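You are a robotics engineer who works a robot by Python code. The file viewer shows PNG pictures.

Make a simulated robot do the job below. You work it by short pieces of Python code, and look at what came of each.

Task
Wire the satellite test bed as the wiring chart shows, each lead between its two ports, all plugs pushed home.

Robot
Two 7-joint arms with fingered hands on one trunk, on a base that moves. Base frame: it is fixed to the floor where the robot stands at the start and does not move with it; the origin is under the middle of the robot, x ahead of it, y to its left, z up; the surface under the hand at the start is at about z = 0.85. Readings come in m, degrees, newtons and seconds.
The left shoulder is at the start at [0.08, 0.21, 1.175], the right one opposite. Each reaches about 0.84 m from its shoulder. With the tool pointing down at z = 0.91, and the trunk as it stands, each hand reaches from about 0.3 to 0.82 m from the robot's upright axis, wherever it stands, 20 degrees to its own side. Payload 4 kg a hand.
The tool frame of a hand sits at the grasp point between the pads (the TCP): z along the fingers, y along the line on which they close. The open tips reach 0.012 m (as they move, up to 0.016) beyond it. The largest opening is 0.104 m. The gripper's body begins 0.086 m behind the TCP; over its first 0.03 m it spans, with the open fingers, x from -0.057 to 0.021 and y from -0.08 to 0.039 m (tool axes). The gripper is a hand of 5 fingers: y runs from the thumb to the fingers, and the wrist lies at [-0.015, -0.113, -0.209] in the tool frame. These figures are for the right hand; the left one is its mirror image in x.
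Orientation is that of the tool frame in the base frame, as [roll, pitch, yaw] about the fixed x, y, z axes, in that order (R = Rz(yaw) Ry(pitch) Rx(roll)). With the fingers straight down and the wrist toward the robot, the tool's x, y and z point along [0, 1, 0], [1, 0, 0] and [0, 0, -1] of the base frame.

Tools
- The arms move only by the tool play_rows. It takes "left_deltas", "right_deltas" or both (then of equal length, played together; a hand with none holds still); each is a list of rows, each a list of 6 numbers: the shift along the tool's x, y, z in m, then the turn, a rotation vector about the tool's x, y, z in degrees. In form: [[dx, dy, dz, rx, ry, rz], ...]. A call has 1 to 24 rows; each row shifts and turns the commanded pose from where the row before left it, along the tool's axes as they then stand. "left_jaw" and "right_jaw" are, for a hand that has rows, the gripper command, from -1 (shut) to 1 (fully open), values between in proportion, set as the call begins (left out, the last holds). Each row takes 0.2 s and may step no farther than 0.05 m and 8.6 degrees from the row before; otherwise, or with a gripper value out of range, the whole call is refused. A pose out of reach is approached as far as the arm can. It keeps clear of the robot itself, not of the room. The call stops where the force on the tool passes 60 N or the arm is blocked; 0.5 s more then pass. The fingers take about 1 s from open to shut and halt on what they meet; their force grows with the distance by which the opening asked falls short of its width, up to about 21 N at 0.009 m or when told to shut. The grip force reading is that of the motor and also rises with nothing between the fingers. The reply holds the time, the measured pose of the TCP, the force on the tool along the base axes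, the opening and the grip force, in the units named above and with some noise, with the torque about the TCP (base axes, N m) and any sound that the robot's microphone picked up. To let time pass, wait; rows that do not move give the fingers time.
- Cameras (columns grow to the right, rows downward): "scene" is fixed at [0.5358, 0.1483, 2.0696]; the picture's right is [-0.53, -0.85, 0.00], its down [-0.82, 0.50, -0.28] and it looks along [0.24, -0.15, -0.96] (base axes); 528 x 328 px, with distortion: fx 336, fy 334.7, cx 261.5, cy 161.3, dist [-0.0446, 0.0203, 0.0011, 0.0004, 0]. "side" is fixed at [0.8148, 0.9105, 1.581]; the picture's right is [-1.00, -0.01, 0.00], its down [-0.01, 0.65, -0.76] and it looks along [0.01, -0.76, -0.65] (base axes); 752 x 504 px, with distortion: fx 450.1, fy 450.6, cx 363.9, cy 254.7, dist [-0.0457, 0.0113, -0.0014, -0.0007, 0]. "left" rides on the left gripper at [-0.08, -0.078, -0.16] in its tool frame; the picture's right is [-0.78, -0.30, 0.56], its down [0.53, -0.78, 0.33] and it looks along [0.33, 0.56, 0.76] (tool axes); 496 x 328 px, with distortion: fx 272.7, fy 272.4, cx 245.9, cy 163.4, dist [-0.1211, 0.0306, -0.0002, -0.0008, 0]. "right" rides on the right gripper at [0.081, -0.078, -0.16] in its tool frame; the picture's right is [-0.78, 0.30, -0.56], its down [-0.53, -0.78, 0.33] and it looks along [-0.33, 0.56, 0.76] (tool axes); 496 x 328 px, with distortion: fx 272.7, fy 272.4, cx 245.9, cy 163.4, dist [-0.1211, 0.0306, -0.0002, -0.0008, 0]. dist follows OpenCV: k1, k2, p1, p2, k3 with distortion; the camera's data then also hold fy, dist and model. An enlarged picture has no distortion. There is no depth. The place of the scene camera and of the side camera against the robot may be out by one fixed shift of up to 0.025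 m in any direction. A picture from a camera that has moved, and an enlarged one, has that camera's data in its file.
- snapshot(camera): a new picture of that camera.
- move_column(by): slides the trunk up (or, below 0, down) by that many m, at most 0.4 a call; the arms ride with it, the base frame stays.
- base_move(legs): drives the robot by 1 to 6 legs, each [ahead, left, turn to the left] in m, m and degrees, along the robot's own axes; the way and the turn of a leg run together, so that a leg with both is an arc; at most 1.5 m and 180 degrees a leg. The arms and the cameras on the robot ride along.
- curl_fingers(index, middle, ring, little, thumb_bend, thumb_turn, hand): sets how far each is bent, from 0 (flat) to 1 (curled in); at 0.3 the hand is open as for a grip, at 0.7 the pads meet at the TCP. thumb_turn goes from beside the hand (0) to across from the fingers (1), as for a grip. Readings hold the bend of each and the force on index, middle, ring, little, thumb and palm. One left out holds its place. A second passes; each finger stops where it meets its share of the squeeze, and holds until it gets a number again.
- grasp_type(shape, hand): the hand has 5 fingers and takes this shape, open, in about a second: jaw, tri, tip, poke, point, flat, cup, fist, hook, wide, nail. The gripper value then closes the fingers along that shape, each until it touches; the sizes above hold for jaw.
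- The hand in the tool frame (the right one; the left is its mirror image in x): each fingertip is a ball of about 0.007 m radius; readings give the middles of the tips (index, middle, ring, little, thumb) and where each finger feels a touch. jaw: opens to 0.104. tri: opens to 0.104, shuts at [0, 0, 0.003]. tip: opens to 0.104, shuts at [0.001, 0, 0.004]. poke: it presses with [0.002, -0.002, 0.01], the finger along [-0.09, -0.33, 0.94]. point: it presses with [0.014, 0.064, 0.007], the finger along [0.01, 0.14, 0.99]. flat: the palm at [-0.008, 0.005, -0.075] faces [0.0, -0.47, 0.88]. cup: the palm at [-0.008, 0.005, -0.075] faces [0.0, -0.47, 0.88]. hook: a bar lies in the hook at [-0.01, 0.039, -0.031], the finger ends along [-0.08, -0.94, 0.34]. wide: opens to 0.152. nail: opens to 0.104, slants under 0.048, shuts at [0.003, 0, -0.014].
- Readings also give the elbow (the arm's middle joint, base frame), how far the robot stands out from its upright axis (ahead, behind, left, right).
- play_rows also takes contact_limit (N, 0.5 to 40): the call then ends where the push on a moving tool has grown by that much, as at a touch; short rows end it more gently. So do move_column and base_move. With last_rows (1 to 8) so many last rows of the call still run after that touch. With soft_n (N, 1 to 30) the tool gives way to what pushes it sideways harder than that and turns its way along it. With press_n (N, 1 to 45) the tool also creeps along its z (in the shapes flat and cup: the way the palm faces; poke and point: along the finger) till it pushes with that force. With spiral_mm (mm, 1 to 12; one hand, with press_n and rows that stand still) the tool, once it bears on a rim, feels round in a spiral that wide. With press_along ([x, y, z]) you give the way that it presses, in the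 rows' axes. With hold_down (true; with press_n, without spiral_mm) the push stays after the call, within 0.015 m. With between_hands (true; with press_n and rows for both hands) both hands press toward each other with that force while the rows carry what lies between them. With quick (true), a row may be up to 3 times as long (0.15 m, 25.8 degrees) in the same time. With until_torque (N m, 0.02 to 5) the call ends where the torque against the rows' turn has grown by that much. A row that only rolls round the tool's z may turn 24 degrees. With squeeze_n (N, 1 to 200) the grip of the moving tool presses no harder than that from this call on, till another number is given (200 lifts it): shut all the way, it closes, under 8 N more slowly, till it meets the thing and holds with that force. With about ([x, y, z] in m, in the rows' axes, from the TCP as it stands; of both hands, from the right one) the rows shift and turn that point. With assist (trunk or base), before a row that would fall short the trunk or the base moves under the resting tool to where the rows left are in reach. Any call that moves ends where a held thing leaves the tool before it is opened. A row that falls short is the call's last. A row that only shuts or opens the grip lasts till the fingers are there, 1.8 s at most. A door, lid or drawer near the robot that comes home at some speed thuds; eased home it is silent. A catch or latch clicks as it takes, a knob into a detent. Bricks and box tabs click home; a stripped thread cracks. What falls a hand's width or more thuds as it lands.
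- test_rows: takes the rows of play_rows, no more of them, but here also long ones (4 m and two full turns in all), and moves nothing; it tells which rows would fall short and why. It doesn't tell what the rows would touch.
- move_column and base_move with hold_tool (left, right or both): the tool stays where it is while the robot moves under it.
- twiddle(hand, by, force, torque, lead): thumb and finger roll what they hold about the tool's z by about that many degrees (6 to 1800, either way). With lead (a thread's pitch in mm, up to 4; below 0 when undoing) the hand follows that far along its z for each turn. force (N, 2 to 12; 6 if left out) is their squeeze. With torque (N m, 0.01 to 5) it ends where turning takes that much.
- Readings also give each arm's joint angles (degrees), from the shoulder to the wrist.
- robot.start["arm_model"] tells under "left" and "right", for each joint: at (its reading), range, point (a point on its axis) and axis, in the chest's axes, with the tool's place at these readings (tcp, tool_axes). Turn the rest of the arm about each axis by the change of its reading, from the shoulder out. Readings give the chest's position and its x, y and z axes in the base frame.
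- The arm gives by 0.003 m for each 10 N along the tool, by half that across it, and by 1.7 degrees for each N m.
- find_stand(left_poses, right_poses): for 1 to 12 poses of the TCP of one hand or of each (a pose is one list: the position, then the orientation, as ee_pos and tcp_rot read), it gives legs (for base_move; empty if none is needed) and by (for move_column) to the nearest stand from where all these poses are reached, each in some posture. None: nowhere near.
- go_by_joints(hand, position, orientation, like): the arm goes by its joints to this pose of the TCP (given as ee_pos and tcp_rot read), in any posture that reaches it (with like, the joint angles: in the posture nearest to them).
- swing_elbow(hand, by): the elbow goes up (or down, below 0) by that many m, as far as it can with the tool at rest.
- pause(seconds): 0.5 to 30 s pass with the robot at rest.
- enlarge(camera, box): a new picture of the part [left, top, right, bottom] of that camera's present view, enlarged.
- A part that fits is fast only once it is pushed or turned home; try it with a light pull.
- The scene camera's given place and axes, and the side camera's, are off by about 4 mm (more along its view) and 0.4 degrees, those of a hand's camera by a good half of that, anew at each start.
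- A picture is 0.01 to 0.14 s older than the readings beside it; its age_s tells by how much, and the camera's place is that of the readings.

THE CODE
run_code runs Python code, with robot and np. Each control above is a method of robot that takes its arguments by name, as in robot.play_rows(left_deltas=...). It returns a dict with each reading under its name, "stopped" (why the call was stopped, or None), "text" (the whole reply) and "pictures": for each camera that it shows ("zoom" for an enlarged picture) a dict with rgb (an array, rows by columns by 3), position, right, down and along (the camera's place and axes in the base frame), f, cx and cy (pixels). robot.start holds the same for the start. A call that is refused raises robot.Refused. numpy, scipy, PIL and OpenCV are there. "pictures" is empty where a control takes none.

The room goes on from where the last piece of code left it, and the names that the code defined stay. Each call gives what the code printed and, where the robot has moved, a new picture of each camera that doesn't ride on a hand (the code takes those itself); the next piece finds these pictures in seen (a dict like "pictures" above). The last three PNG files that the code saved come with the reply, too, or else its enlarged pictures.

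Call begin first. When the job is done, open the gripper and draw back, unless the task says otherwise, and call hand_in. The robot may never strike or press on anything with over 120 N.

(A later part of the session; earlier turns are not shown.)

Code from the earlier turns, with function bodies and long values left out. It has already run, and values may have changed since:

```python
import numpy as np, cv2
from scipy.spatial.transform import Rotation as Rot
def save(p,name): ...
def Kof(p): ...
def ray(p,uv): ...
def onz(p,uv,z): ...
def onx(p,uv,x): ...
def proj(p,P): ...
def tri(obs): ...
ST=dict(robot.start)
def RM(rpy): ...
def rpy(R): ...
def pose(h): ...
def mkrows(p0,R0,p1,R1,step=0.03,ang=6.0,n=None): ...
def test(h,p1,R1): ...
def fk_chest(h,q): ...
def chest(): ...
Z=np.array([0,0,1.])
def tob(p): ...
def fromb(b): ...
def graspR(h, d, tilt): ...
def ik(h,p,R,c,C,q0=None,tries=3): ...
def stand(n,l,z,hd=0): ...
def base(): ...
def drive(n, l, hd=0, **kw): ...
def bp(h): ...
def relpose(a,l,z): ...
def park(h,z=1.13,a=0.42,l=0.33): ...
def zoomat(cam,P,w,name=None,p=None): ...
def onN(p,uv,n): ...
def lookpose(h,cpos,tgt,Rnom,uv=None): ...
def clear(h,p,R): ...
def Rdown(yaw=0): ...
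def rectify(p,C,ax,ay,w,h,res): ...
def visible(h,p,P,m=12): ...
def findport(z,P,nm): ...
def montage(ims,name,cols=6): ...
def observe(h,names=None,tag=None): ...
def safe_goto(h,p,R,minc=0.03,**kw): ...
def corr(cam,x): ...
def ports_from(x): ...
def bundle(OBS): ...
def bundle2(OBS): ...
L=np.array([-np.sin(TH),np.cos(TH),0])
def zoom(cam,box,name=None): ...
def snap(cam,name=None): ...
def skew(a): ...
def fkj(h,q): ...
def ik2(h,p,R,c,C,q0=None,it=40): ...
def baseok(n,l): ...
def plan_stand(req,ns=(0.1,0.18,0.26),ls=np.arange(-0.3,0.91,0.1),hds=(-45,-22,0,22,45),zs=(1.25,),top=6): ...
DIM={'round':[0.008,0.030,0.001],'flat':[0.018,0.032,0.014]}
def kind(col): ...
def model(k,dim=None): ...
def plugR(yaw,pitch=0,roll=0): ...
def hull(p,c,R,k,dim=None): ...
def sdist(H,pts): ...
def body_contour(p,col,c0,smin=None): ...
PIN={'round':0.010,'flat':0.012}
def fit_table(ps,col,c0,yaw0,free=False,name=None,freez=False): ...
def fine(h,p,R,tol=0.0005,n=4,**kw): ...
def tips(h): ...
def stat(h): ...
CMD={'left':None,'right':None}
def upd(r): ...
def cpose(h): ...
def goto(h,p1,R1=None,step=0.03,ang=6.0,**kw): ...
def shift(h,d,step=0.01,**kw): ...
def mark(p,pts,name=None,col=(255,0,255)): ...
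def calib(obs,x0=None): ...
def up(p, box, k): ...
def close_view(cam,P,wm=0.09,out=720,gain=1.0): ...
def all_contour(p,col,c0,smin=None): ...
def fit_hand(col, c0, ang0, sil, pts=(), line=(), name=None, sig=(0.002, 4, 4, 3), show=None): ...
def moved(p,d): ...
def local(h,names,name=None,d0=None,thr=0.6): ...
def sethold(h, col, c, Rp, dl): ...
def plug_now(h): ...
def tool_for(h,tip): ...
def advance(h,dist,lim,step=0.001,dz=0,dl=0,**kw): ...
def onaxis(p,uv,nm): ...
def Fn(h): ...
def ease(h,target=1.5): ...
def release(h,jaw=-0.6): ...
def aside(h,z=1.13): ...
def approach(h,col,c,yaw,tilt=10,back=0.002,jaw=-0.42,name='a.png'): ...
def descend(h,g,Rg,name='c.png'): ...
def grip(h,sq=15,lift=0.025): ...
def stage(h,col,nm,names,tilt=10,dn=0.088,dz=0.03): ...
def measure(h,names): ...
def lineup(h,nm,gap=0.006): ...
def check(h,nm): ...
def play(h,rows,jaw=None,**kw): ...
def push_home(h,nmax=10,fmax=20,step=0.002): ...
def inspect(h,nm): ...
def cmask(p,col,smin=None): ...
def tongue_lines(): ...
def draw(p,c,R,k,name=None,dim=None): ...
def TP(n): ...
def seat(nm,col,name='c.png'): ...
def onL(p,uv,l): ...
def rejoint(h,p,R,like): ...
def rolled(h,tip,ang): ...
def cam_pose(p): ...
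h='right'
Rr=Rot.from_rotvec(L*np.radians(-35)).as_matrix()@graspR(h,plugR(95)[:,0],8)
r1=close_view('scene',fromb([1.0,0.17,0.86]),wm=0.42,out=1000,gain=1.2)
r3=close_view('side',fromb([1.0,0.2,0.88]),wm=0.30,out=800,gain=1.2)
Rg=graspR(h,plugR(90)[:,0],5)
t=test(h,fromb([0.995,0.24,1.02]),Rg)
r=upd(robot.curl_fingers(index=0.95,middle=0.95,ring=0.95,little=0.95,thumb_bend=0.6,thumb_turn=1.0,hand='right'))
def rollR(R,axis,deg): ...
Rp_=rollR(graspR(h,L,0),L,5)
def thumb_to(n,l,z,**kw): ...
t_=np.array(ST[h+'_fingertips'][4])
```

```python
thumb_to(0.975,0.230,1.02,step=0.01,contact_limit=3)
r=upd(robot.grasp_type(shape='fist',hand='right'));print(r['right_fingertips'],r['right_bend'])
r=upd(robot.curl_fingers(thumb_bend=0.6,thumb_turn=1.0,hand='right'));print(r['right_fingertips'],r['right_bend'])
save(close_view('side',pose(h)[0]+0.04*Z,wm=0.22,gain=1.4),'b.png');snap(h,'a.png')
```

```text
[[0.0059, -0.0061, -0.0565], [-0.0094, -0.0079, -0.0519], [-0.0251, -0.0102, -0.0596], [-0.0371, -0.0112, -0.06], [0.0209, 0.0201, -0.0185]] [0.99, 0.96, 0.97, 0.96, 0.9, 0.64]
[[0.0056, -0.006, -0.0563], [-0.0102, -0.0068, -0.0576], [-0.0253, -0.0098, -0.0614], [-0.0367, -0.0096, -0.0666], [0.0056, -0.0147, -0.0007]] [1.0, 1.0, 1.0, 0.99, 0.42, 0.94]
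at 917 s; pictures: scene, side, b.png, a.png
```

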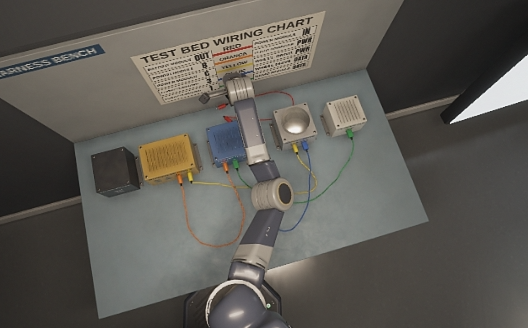

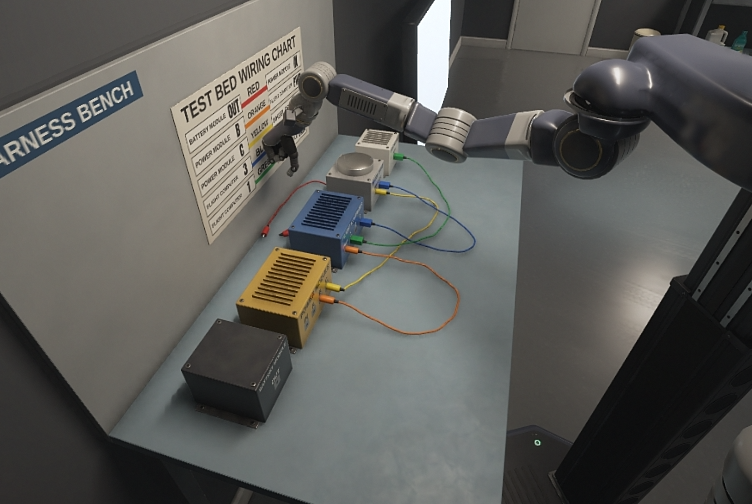

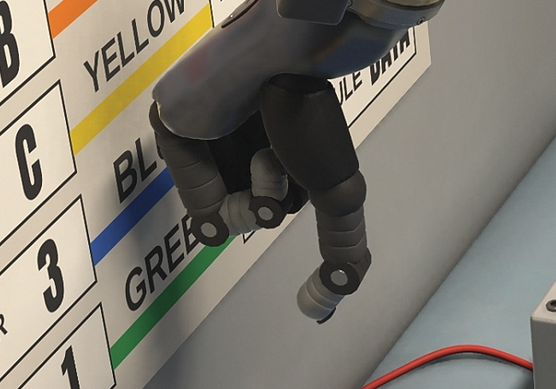

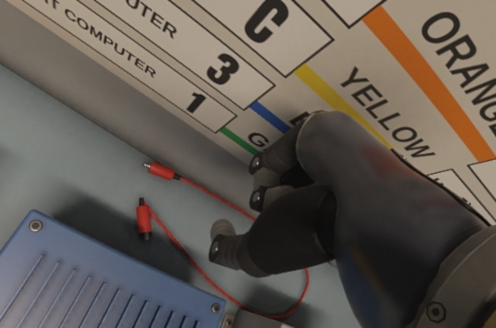

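```python
r=upd(robot.curl_fingers(thumb_bend=0.52,thumb_turn=1.0,hand='right'));upd(robot.pause(seconds=0.5));print(ST['right_fingertips'],ST['right_bend'])
t_=np.array(ST[h+'_fingertips'][4]);print(tob(fromb([0.982,0.231,0.859])-Rp_@t_))
```

```text
[[0.0056, -0.006, -0.0563], [-0.0102, -0.0068, -0.0576], [-0.0253, -0.0098, -0.0614], [-0.0367, -0.0096, -0.0666], [0.0008, -0.0266, 0.0001]] [1.0, 1.0, 1.0, 0.99, 0.43, 0.97]
[1.0085 0.2302 0.8568]
at 918 s; pictures: scene, side
```

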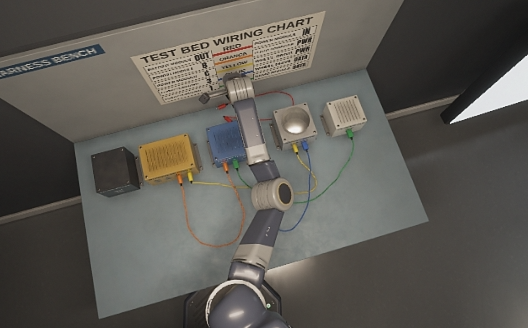

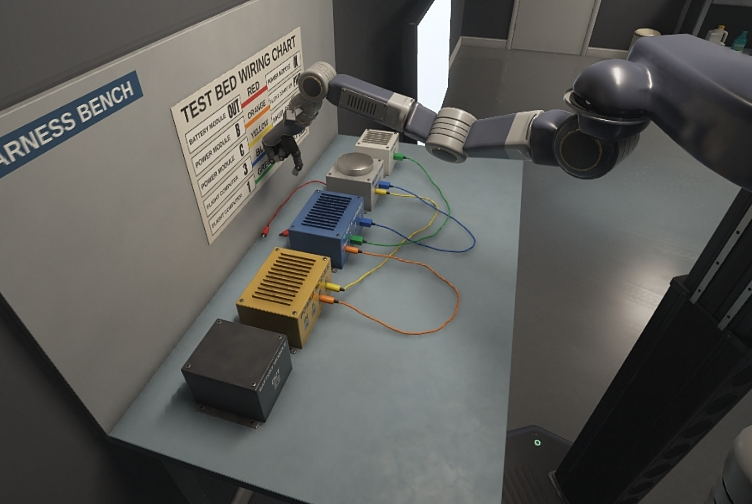

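```python
r=upd(robot.curl_fingers(thumb_bend=0.57,thumb_turn=1.0,hand='right'));upd(robot.pause(seconds=0.5));print(ST['right_fingertips'][4])
thumb_to(0.982,0.231,0.98,step=0.01,contact_limit=3)
thumb_to(0.982,0.231,0.885,step=0.004,contact_limit=2.5)
r=thumb_to(0.982,0.231,0.8605,step=0.0015,contact_limit=2.0);print(Fn(h));stat(h);print(tips(h)[4],r.get('right_touch'))
zoomat(h,fromb([1.0,0.265,0.856]),200,'a.png')
save(close_view('side',fromb([0.98,0.23,0.95]),wm=0.26,gain=1.4),'b.png')
```

```text
[0.0006, -0.0214, 0.0007]
[ 0.1788 -0.1151 -0.04  ]
right tcp [1.0043 0.2308 0.8597] F [ 0.1  0.2 -0.3] open 0.0449 grip 0.1 [0.0, 0.0, 0.0, 0.0, 0.0, 0.0] q [ 54.  64. -44.  23.  45. -50. -10.]
[0.9829 0.2315 0.8609] None
at 931 s; pictures: scene, side, a.png, b.png
```

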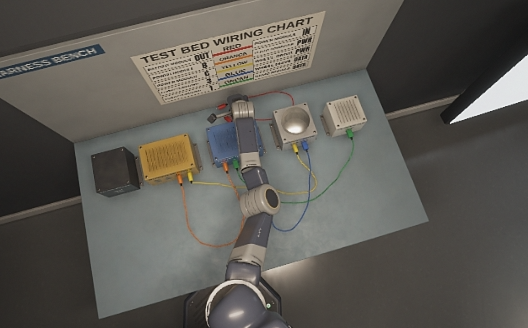

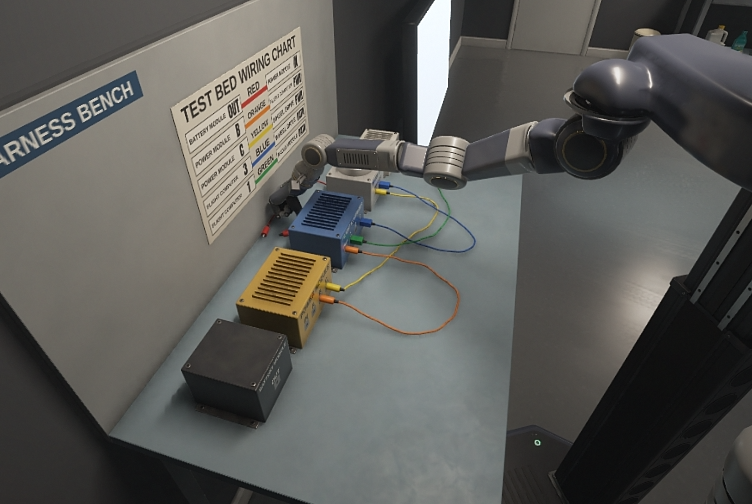

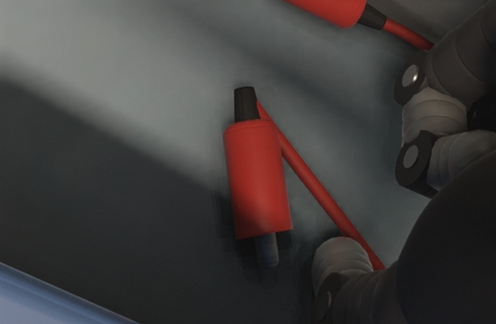

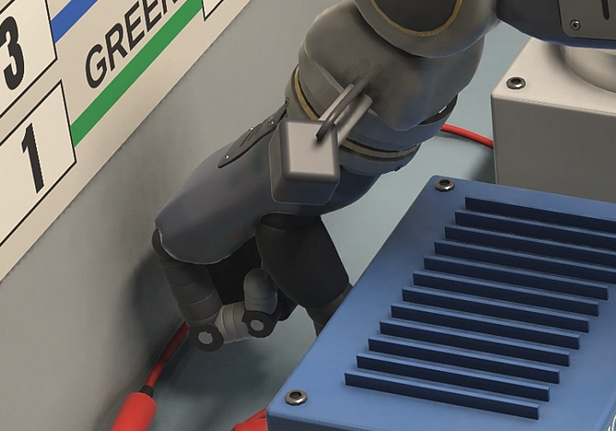

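```python
ims=[]
def nudge(n,l,z=0.860,P=None):
    thumb_to(n,l,z,step=0.002,contact_limit=2.5);F=Fn(h);print(tips(h)[4],F.round(1))
    zz=zoomat(h,fromb([n+0.012,l+0.02,0.856]),200);ims.append(zz['rgb']);return zz
nudge(0.984,0.252);nudge(0.985,0.265);zz=nudge(0.986,0.278)
montage(ims,'a.png',3)
```

```text
[0.9843 0.2521 0.8604] [ 0.1 -0.1 -0. ]
[0.9845 0.2661 0.8602] [0.6 0.2 0.1]
[0.9853 0.2785 0.8606] [-0.1  0.3 -0. ]
at 940 s; pictures: scene, side, a.png
```

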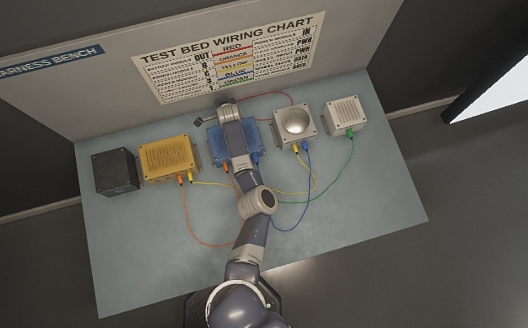

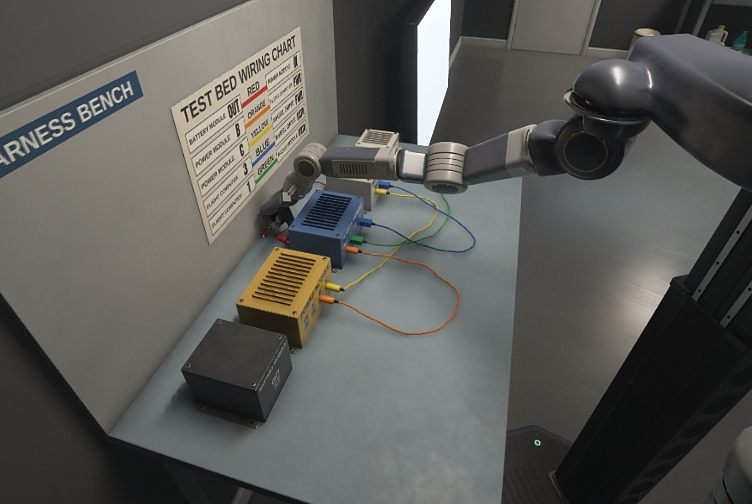

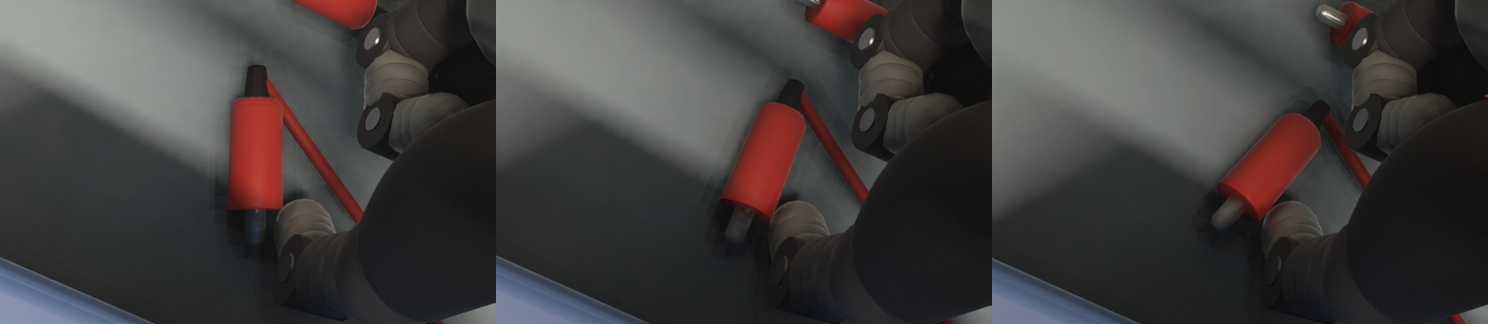

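```python
ims=[]
c2,y2=fit_table([zz],'red',fromb([0.995,0.29,0.856]),170)
nudge(0.990,0.286);nudge(0.994,0.296);zz=nudge(0.997,0.306)
montage(ims,'a.png',3)
c2,y2=fit_table([zz],'red',fromb([1.005,0.31,0.856]),130)
```

```text
red fit [1000.5  289.4  162.6] rms 0.63
[0.9903 0.2849 0.8604] [0.2 0.1 0.2]
[0.9927 0.2969 0.8604] [-0.5 -0.   0.2]
[0.9964 0.3071 0.8601] [ 0.   0.  -0.3]
red fit [1014.9  306.5  110. ] rms 0.91
at 947 s; pictures: scene, side, a.png
```

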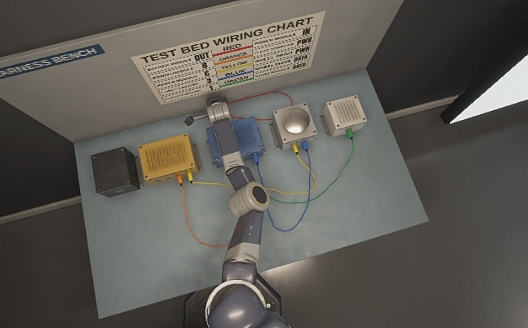

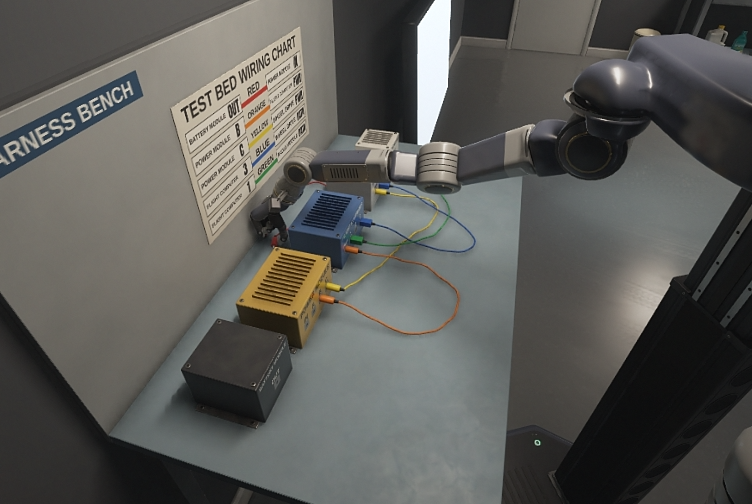

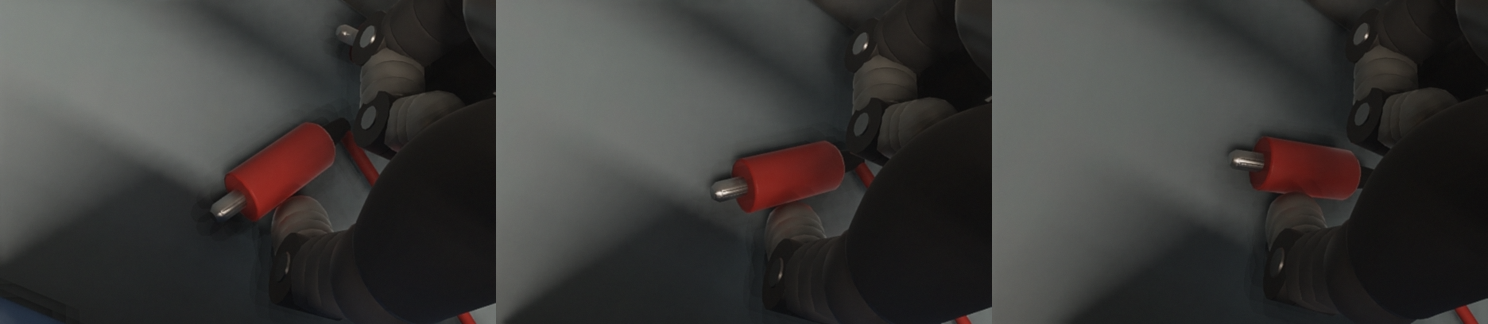

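```python
thumb_to(0.990,0.306,0.865,step=0.002,contact_limit=2.5)
thumb_to(0.985,0.30,0.93,step=0.005,contact_limit=3)
thumb_to(0.94,0.28,1.03,step=0.01,contact_limit=3) if False else None
thumb_to(0.985,0.29,1.0,step=0.01,contact_limit=3)
thumb_to(0.93,0.28,1.03,step=0.01)
upd(robot.grasp_type(shape='tri',hand='right'));play(h,[[0]*6],jaw=-0.56);play(h,[[0]*6]*2)
print(ST['right_fingertips'],ST['right_opening'])
d=plugR(104)[:,0];Rg=rollR(graspR(h,d,1),d,-3)
goto(h,fromb([0.995,0.285,0.99]),Rg,step=0.01,ang=3,contact_limit=3);play(h,[[0]*6]*2)
z=zoomat(h,c2,100);c2,y2=fit_table([z],'red',c2,110,name='a.png')
r=goto(h,fromb([1.025,0.285,0.99]),Rg,step=0.0015,contact_limit=1.5);print(Fn(h));stat(h);print(r.get('right_touch'))
shift(h,[-0.01,0,0])
```

```text
[[0.0085, 0.0176, 0.0043], [-0.0084, 0.0179, 0.0041], [-0.0249, -0.0077, -0.0551], [-0.0364, -0.0077, -0.0619], [0.0, -0.0184, 0.0036]] 0.0215
red fit [1012.7  306.3  110.5] rms 0.37
STOPPED: stopped in row 14 (right hand): the force on the tool changed by as much as was asked; the commanded pose now lies on the row's line, as far along as the tool got
[-2.1096 -0.1902  0.02  ]
right tcp [1.0121 0.2874 0.9891] F [-1.9 -0.3 -0.1] open 0.0212 grip 0.0 [0.1, 2.2, 0.0, 0.1, 0.1, 0.1] q [ 59.  67. -44.  45.  52. -62. -15.]
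[None, [-0.0105, 0.0544, -0.0313], None, None, None]
at 968 s; pictures: scene, side, a.png
```

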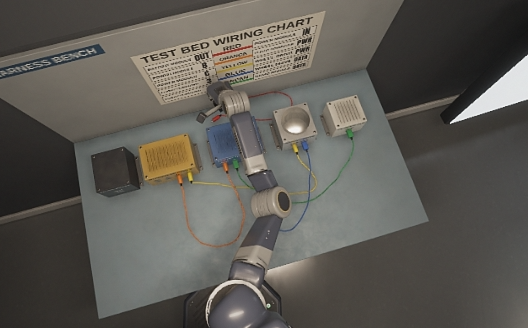

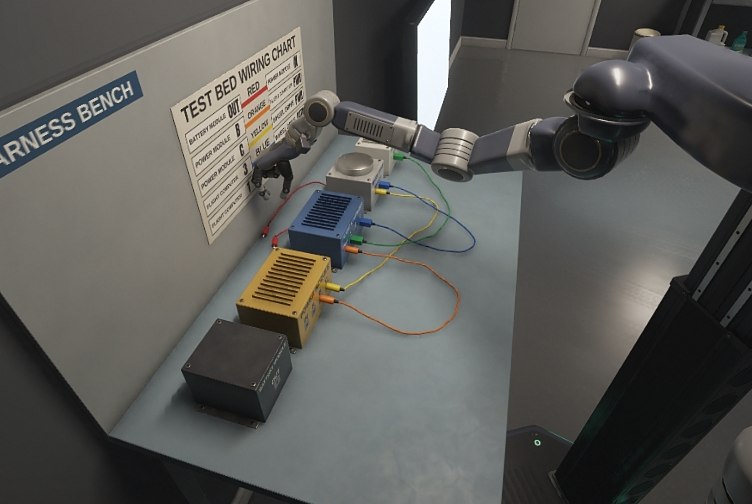

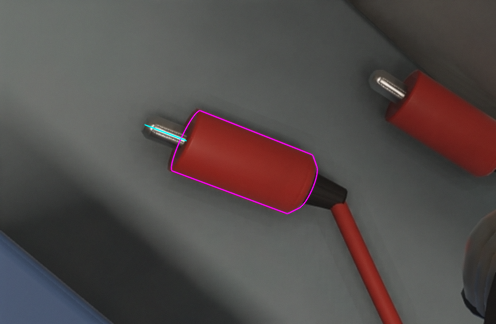

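```python
c=fromb([1.0135,0.3063,0.856]);g=fromb([1.009,0.3045,0.86])
goto(h,[g[0],g[1],0.985],Rg,step=0.004,contact_limit=2.5)
goto(h,[g[0],g[1],0.885],Rg,step=0.004,contact_limit=2.5);print(Fn(h));stat(h)
z=zoomat(h,c,110,'a.png')
r=goto(h,[g[0],g[1],0.857],Rg,step=0.0012,contact_limit=2.5);print(Fn(h))
stat(h);print(tips(h)[[0,1,4]],r.get(h+'_touch'))
z=zoomat(h,c,110,'b.png')
save(close_view('side',fromb([0.99,0.30,0.93]),wm=0.22,gain=1.4),'c.png')
```

```text
[-0.2322  0.0477  0.21  ]
right tcp [1.0094 0.3042 0.8851] F [ 0.8  0.4 -0.4] open 0.0212 grip 0.0 [0.1, 0.1, 0.0, 0.0, 0.0, 0.0] q [ 55.  58. -44.  39.  49. -50. -18.]
STOPPED: stopped in row 20 (right hand): the force on the tool changed by as much as was asked; the commanded pose now lies on the row's line, as far along as the tool got
[-0.1453 -0.2186  0.33  ]
right tcp [1.0095 0.3041 0.8631] F [-0.1  0.4 -0.3] open 0.0213 grip 0.1 [0.0, 0.1, 0.1, 0.0, 0.4, 0.0] q [ 55.  58. -46.  36.  50. -47. -20.]
[[1.0246 0.3168 0.8599]
 [1.03   0.3009 0.8596]
 [0.9918 0.2997 0.8585]] None
at 982 s; pictures: scene, side, a.png, b.png, c.png
```

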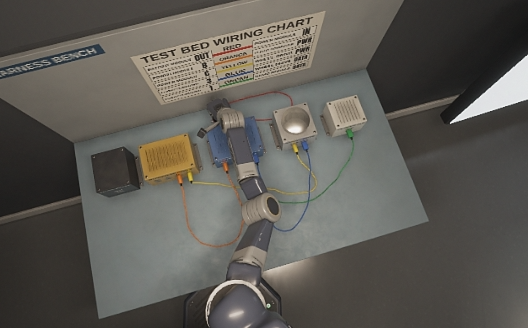

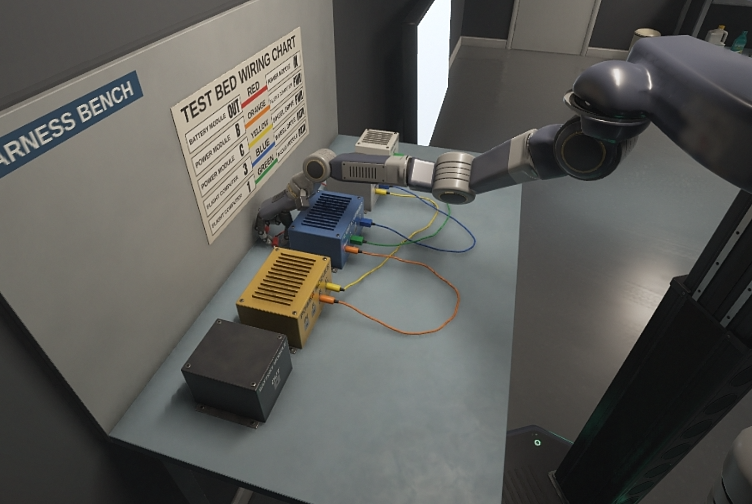

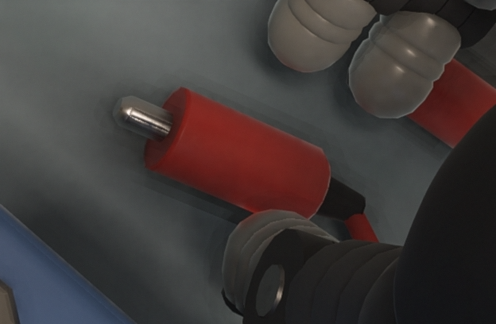

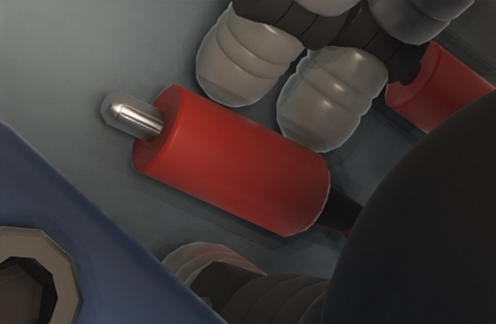

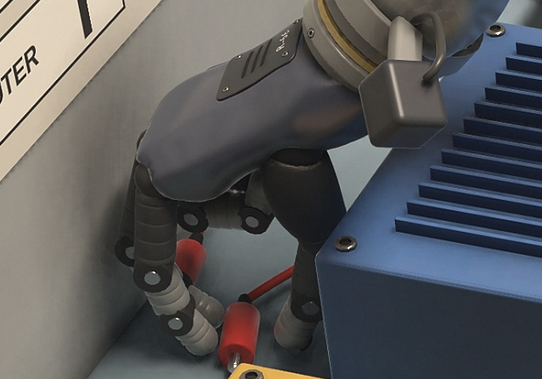

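```python
shift(h,[0,0.0005,-0.0015]);print(Fn(h),ST['right_finger forces'])
r=play(h,[[0]*6],jaw=-1,squeeze_n=12);r=play(h,[[0]*6]*3);stat(h);print(r.get('right_touch'))
ims=[zoomat(h,pose(h)[0]-0.005*Z,100)['rgb']]
shift(h,[-0.002,0.002,0.012],step=0.003,contact_limit=4);r=play(h,[[0]*6]*3);stat(h);print(r.get('right_touch'))
p_=snap(h);u,v=proj(p_,pose(h)[0]-0.005*Z)[0];BOX=[u-50,v-33,u+50,v+33]
for i in range(4):
    ims.append(zoom(h,BOX)['rgb']);r=upd(robot.pause(seconds=8));stat(h);print(r.get('right_touch'))
ims.append(zoom(h,BOX)['rgb'])
montage(ims,'a.png',3)
```

```text
[-0.4745 -0.4486  2.78  ] [0.0, 0.0, 0.0, 0.0, 2.9, 0.0]
right tcp [1.009  0.3063 0.8637] F [ 0.5 -0.5  1.8] open 0.01 grip 11.9 [5.8, 5.2, 0.0, 0.0, 12.4, 0.1] q [ 55.  58. -46.  36.  50. -47. -20.]
[[0.0084, 0.0062, 0.0037], [-0.0093, 0.0061, 0.0049], None, None, [0.0004, -0.01, 0.0048]]
right tcp [1.008  0.3067 0.8738] F [-0.2  0.5  0.2] open 0.0105 grip 11.7 [5.6, 5.1, 0.1, 0.1, 10.3, 0.1] q [ 56.  58. -46.  38.  50. -48. -18.]
[[0.0083, 0.0054, 0.0033], [-0.0089, 0.006, 0.0041], None, None, [-0.0003, -0.0089, 0.0037]]
right tcp [1.008  0.3067 0.8738] F [ 0.4  0.2 -0.1] open 0.0099 grip 12.1 [6.3, 4.3, 0.0, 0.1, 9.8, 0.0] q [ 56.  58. -46.  38.  50. -48. -18.]
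[[0.0076, 0.0053, 0.0044], [-0.0079, 0.0068, 0.0042], None, None, [-0.0002, -0.0083, 0.0036]]
right tcp [1.008  0.3067 0.8738] F [ 0.2 -0.2 -0.7] open 0.0096 grip 12.2 [6.6, 4.2, 0.0, 0.0, 10.4, 0.0] q [ 56.  58. -46.  38.  50. -48. -18.]
[[0.0079, 0.0049, 0.0039], [-0.0102, 0.0073, 0.0037], None, None, [0.0002, -0.009, 0.0055]]
right tcp [1.008  0.3067 0.8738] F [ 0.1 -0.3  0.3] open 0.0088 grip 12.4 [6.9, 4.7, 0.1, 0.1, 10.8, 0.1] q [ 56.  58. -46.  38.  50. -48. -18.]
[[0.0095, 0.0068, 0.0045], [-0.0083, 0.0066, 0.0043], None, None, [0.0008, -0.0088, 0.005]]
right tcp [1.008  0.3067 0.8738] F [ 0.8 -0.1  0.1] open 0.0087 grip 11.3 [6.4, 5.0, 0.0, 0.0, 10.6, 0.0] q [ 56.  58. -46.  38.  50. -48. -18.]
[[0.0092, 0.0059, 0.004], [-0.0077, 0.0063, 0.0031], None, None, [0.0008, -0.0088, 0.0037]]
at 1020 s; pictures: scene, side, a.png
```

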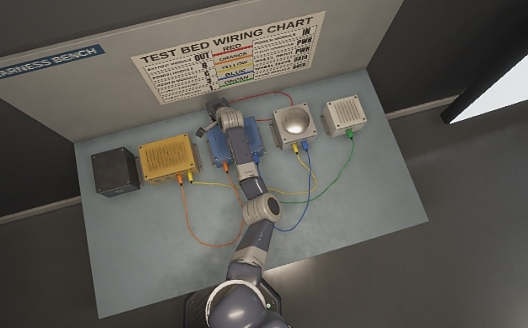

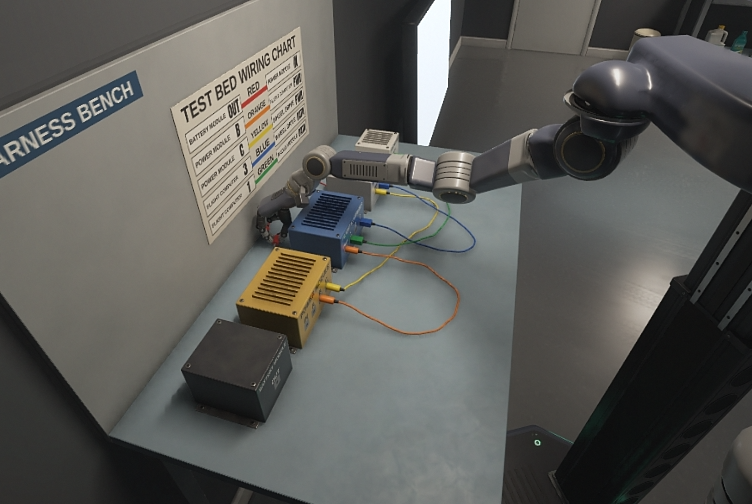

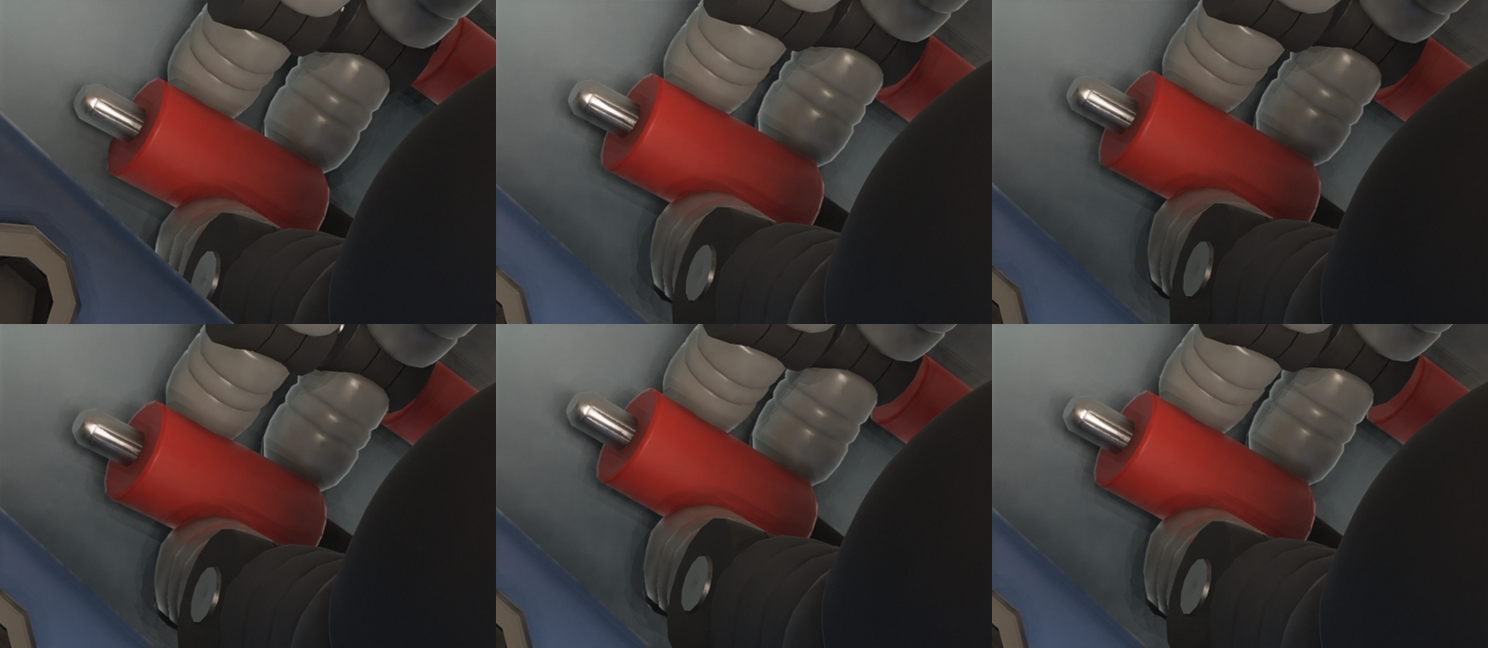

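```python
d=plugR(97)[:,0];Rg=rollR(graspR(h,d,2),d,-2)
goto(h,fromb([1.004,0.385,0.872]),Rg,step=0.005,ang=2,contact_limit=3)
goto(h,fromb([0.998,0.387,0.870]),Rg,step=0.003,contact_limit=3)
r=goto(h,fromb([0.998,0.387,0.857]),Rg,step=0.0012,contact_limit=2.0)
play(h,[[0]*6],jaw=-0.55);play(h,[[0]*6]*3);print(Fn(h));stat(h)
z=zoomat(h,pose(h)[0]-0.005*Z,110,'a.png')
c,yaw=fit_table([z],'red',pose(h)[0]-0.006*Z,97,name='b.png')
save(close_view('side',fromb([0.99,0.35,0.92]),wm=0.24,gain=1.4),'c.png')
```

```text
STOPPED: stopped in row 9 (right hand): the force on the tool changed by as much as was asked; the commanded pose now lies on the row's line, as far along as the tool got
[ 0.2693 -0.0682  0.11  ]
right tcp [0.9973 0.3859 0.8626] F [-0.   0.5  0.5] open 0.0218 grip 0.0 [0.0, 0.1, 0.1, 0.0, 0.0, 0.1] q [ 49.  54. -48.  46.  34. -50.   7.]
red fit [1000.1  387.1   89.2] rms 0.56
at 1030 s; pictures: scene, side, a.png, b.png, c.png
```

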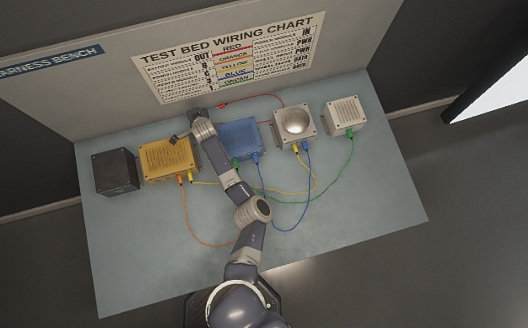

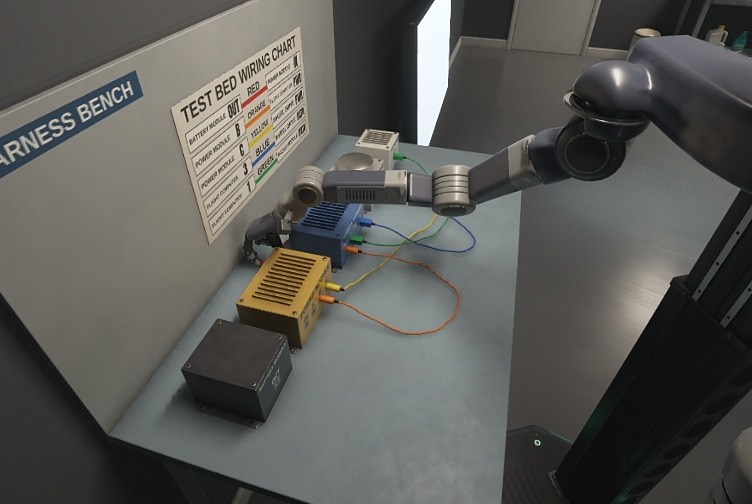

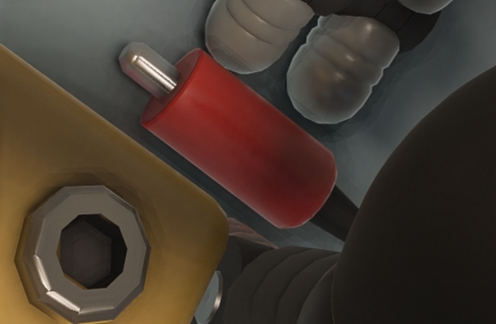

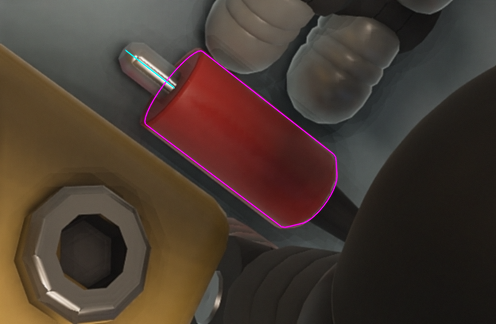

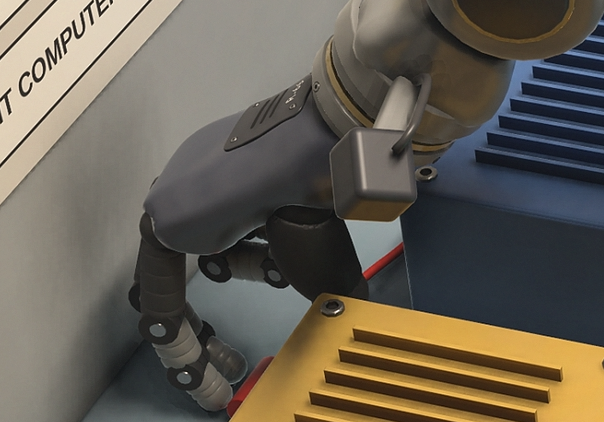

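```python
import inspect
print(h, bp(h), c, yaw)
```

```text
right [0.9973 0.3859 0.8626] [1.0681 0.0957 0.8562] 89.17506893886312
at 1030 s; pictures: none, as the robot has not moved
```

```python
stat('right');print(tips('right')[[0,1,4]])
z=zoomat('right',c,110,'a.png')
v=close_view('scene',fromb([0.98,0.28,0.86]),wm=0.6,out=900);save(v,'b.png')
v=close_view('side',fromb([0.98,0.38,0.9]),wm=0.4,out=900);save(v,'c.png')
print(tob(c))
```

```text
right tcp [0.9973 0.3859 0.8626] F [-0.   0.5  0.5] open 0.0218 grip 0.0 [0.0, 0.1, 0.1, 0.0, 0.0, 0.1] q [ 49.  54. -48.  46.  34. -50.   7.]
[[1.0147 0.3968 0.8597]
 [1.0172 0.3792 0.8584]
 [0.9796 0.3835 0.8586]]
[1.0001 0.3871 0.8562]
at 1030 s; pictures: a.png, b.png, c.png
```

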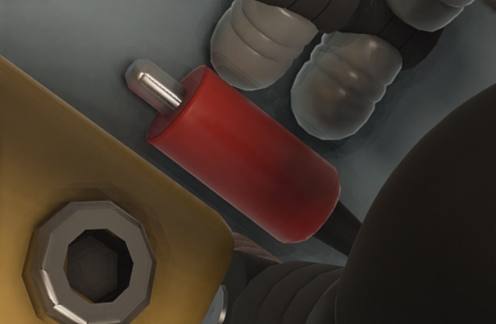

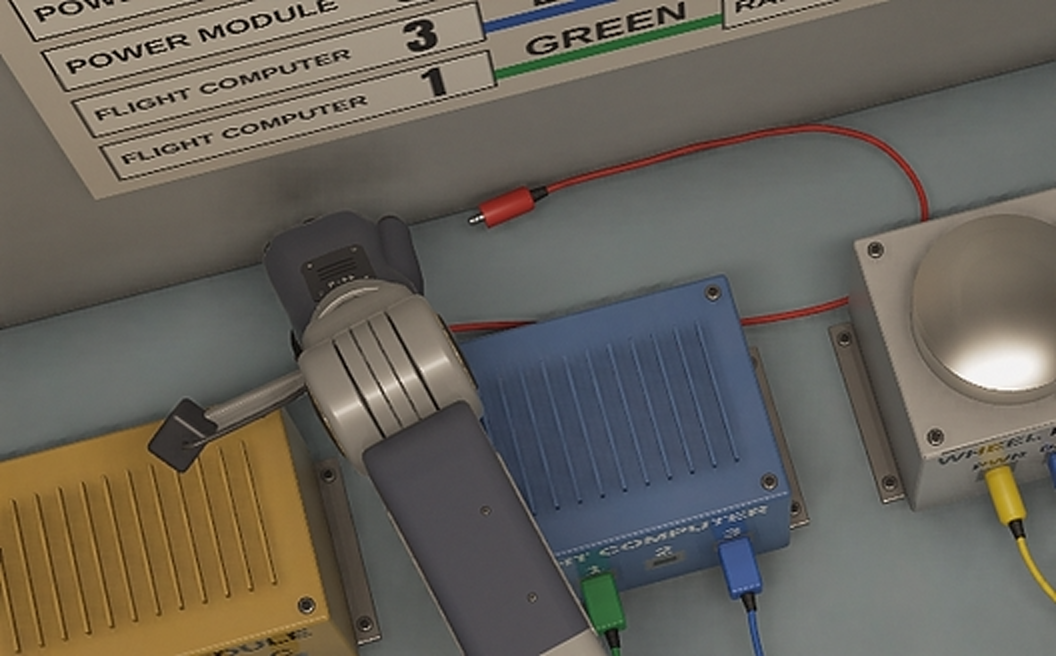

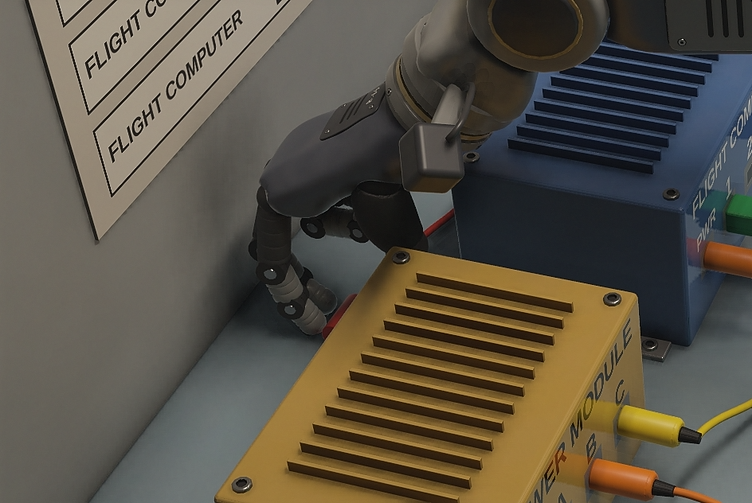

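```python
h='right'
shift(h,[0.002,0,0],step=0.001,contact_limit=3);stat(h)
shift(h,[0,0,-0.0015],step=0.0005);play(h,[[0]*6]*2);stat(h);print(tips(h)[[0,1,4]],ST.get('right_touch'))
```

```text
right tcp [0.9985 0.3869 0.8638] F [-0.5 -0.6  0.1] open 0.0218 grip 0.1 [0.1, 0.1, 0.0, 0.0, 0.0, 0.0] q [ 49.  54. -48.  45.  34. -50.   7.]
right tcp [1.0008 0.3858 0.8634] F [ 0.2  0.8 -0.3] open 0.0218 grip 0.1 [0.1, 0.1, 0.0, 0.0, 0.0, 0.1] q [ 49.  54. -48.  44.  35. -49.   7.]
[[1.0181 0.3967 0.8605]
 [1.0207 0.3791 0.8592]
 [0.983  0.3834 0.8594]] [[0.0082, 0.0056, 0.0039], [-0.0082, 0.0058, 0.0038], None, None, [-0.0001, -0.0074, 0.0036]]
at 1033 s; pictures: scene, side
```

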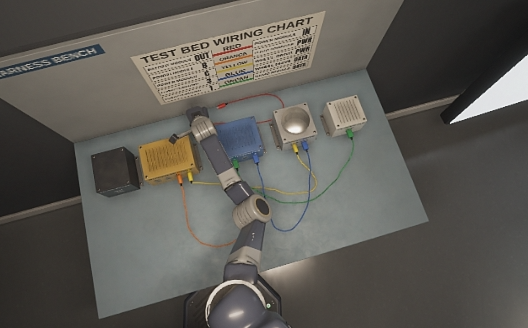

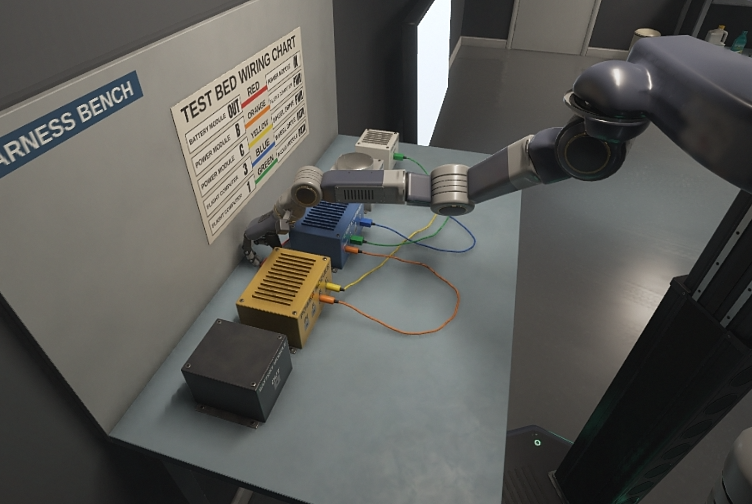

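```python
p=cpose(h)[0];print(tob(p))
r=goto(h,[p[0],p[1],0.858],None,step=0.001,contact_limit=2.5);play(h,[[0]*6]*2);stat(h);print(tips(h)[[0,1,4]]);print(r['text'][:600])
z=zoomat('right',c,110,'a.png')
```

```text
[0.9996 0.3862 0.8622]
STOPPED: stopped in row 3 (right hand): the force on the tool changed by as much as was asked; the commanded pose now lies on the row's line, as far along as the tool got
right tcp [1.0006 0.3859 0.8626] F [ 0.8 -0.4  0.4] open 0.0223 grip 0.1 [0.1, 0.2, 0.0, 0.0, 0.1, 0.1] q [ 49.  54. -48.  45.  34. -49.   7.]
[[1.018  0.3967 0.8597]
 [1.0206 0.3792 0.8584]
 [0.9808 0.3838 0.8589]]
clock: 1033.6
left_ee_pos: [0.3555, 1.0329, 1.1284]
left_tcp_rot: [179.9, -0.2, 163.9]
left_force: [0.2, -0.4, -0.4]
left_ft_torque: [-0.01, 0.05, 0.02]
left_opening: 0.0197
left_finger_force: 0.0
left_shape: tri
left_bend: [0.62, 0.62, 0.95, 0.96, 0.63, 1.0]
left_finger forces: [0.1, 0.1, 0.0, 0.1, 0.0, 0.1]
left_fingertips: [[-0.0096, 0.0172, 0.0043], [0.0089, 0.0175, 0.0049], [0.0248, -0.0061, -0.0565], [0.036, -0.0073, -0.0616], [-0.0004, -0.0182, 0.0032]]
left_joint angles: [27.2, 103.9, 78.0, 113.9, -70.8, -89.9, -81.6]
left_elbow: [0.5909, 0.8294, 1.3194]
right_ee_pos: [1.0683, 0.0944,
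at 1034 s; pictures: scene, side, a.png
```

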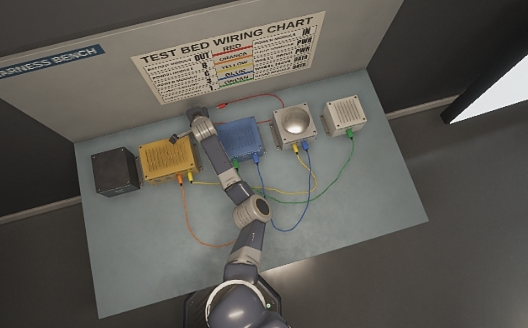

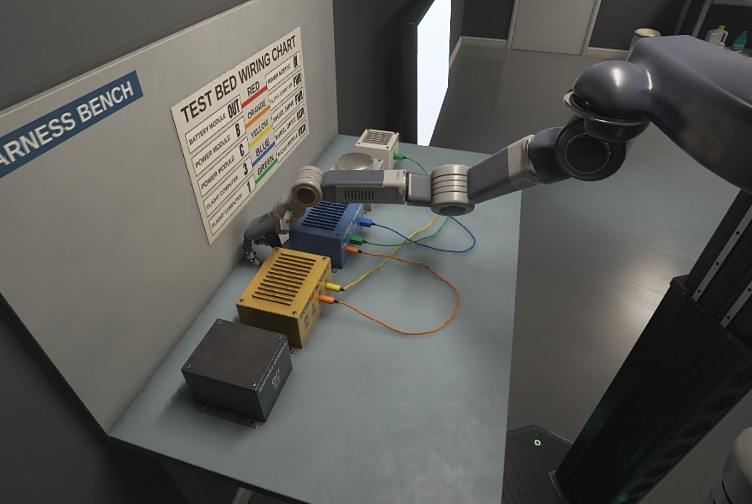

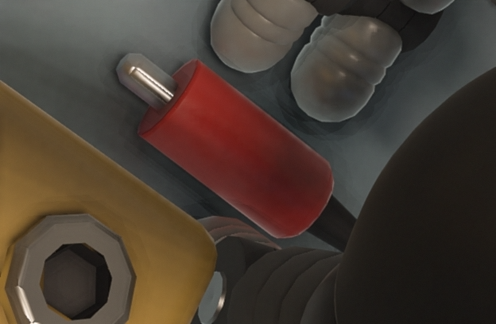

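```python
shift(h,[0,0,-0.0012],step=0.0006);play(h,[[0]*6]*2);stat(h);print(tips(h)[[0,1,4]])
zz=grip(h,sq=12,lift=0.02)
```

```text
right tcp [0.9986 0.3875 0.8624] F [ 0.6 -0.8  2.7] open 0.0235 grip 0.1 [0.0, 0.0, 0.1, 0.0, 2.6, 0.0] q [ 49.  54. -48.  45.  34. -49.   7.]
[[1.016  0.3984 0.8595]
 [1.0186 0.3808 0.8582]
 [0.98   0.3848 0.8585]]
right tcp [0.9995 0.387  0.863 ] F [-0.3 -0.7  3.6] open 0.0053 grip 12.0 [7.7, 5.9, 0.0, 0.0, 15.7, 0.0] q [ 49.  54. -48.  45.  34. -49.   7.]
[[0.0101, 0.006, 0.0053], [-0.0094, 0.0047, 0.004], None, None, [-0.0001, -0.0089, 0.0045]]
right tcp [0.9992 0.3842 0.882 ] F [-1.5 -0.4 -0.1] open 0.0053 grip 12.1 [7.6, 5.7, 0.0, 0.0, 13.0, 0.0] q [ 50.  55. -47.  48.  34. -52.   8.]
[[0.0088, 0.0064, 0.0048], [-0.0081, 0.005, 0.0042], None, None, [-0.001, -0.0089, 0.0049]]
at 1040 s; pictures: scene, side, a.png, b.png, c.png
```

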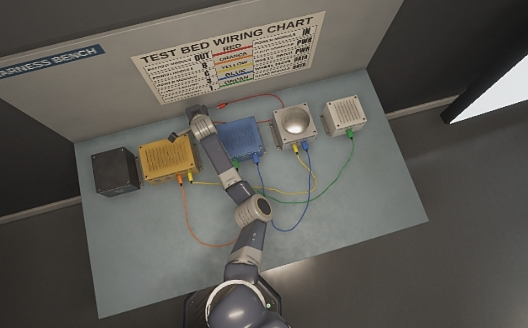

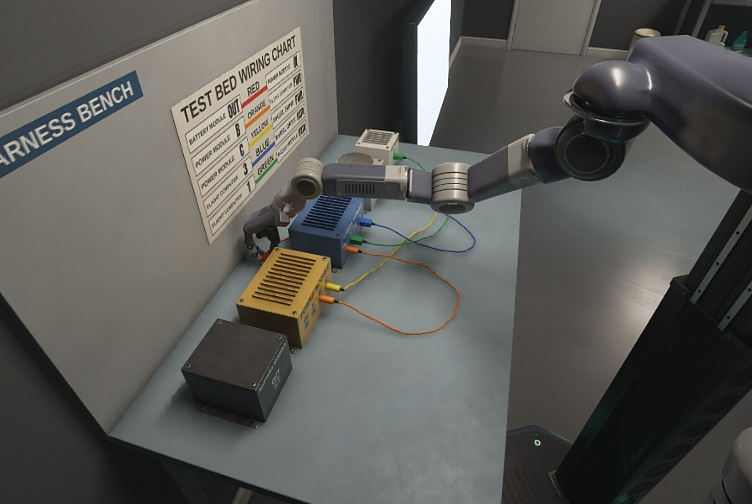

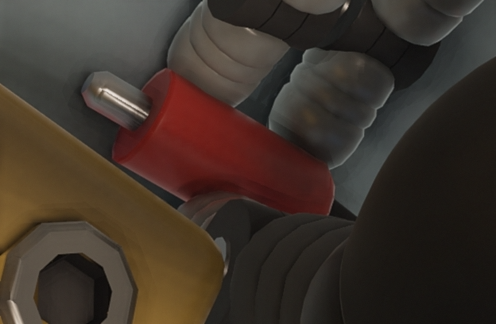

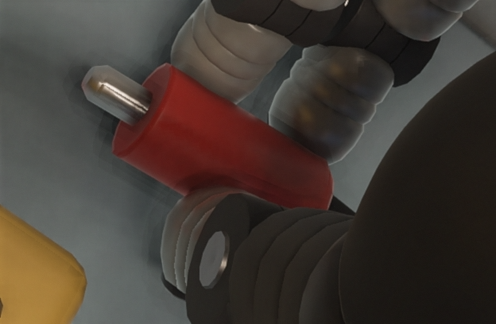

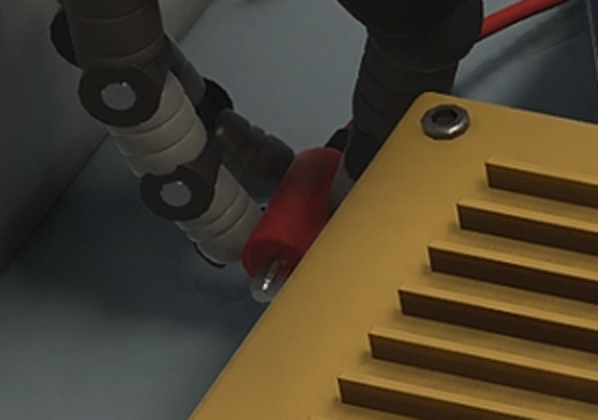

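```python
p,R=pose(h)
vs=close_view('side',p-0.006*Z,wm=0.08,gain=1.6)
vo=zoomat(h,p-0.006*Z,100)
cc,Rp=fit_hand('red',p-0.005*Z,(89,0,0),[vo,vs],name='a.png',sig=(0.003,10,10,3))
print('in tool',R.T@(cc-p),R.T@Rp[:,0]);print(DIM,PIN)
```

```text
dx [-0.4  2.9 -4.1 18.3 21.3 -1.1] ypr [107.3  21.3  -1.1] tip [0.992  0.4092 0.8819]
in tool [ 0.0026 -0.0003  0.0092] [ 0.9284 -0.1549 -0.3379]
{'round': [0.0072, 0.03, 0.002], 'flat': [0.018, 0.03, 0.013]} {'round': 0.0098, 'flat': 0.013}
at 1040 s; pictures: a.png
```

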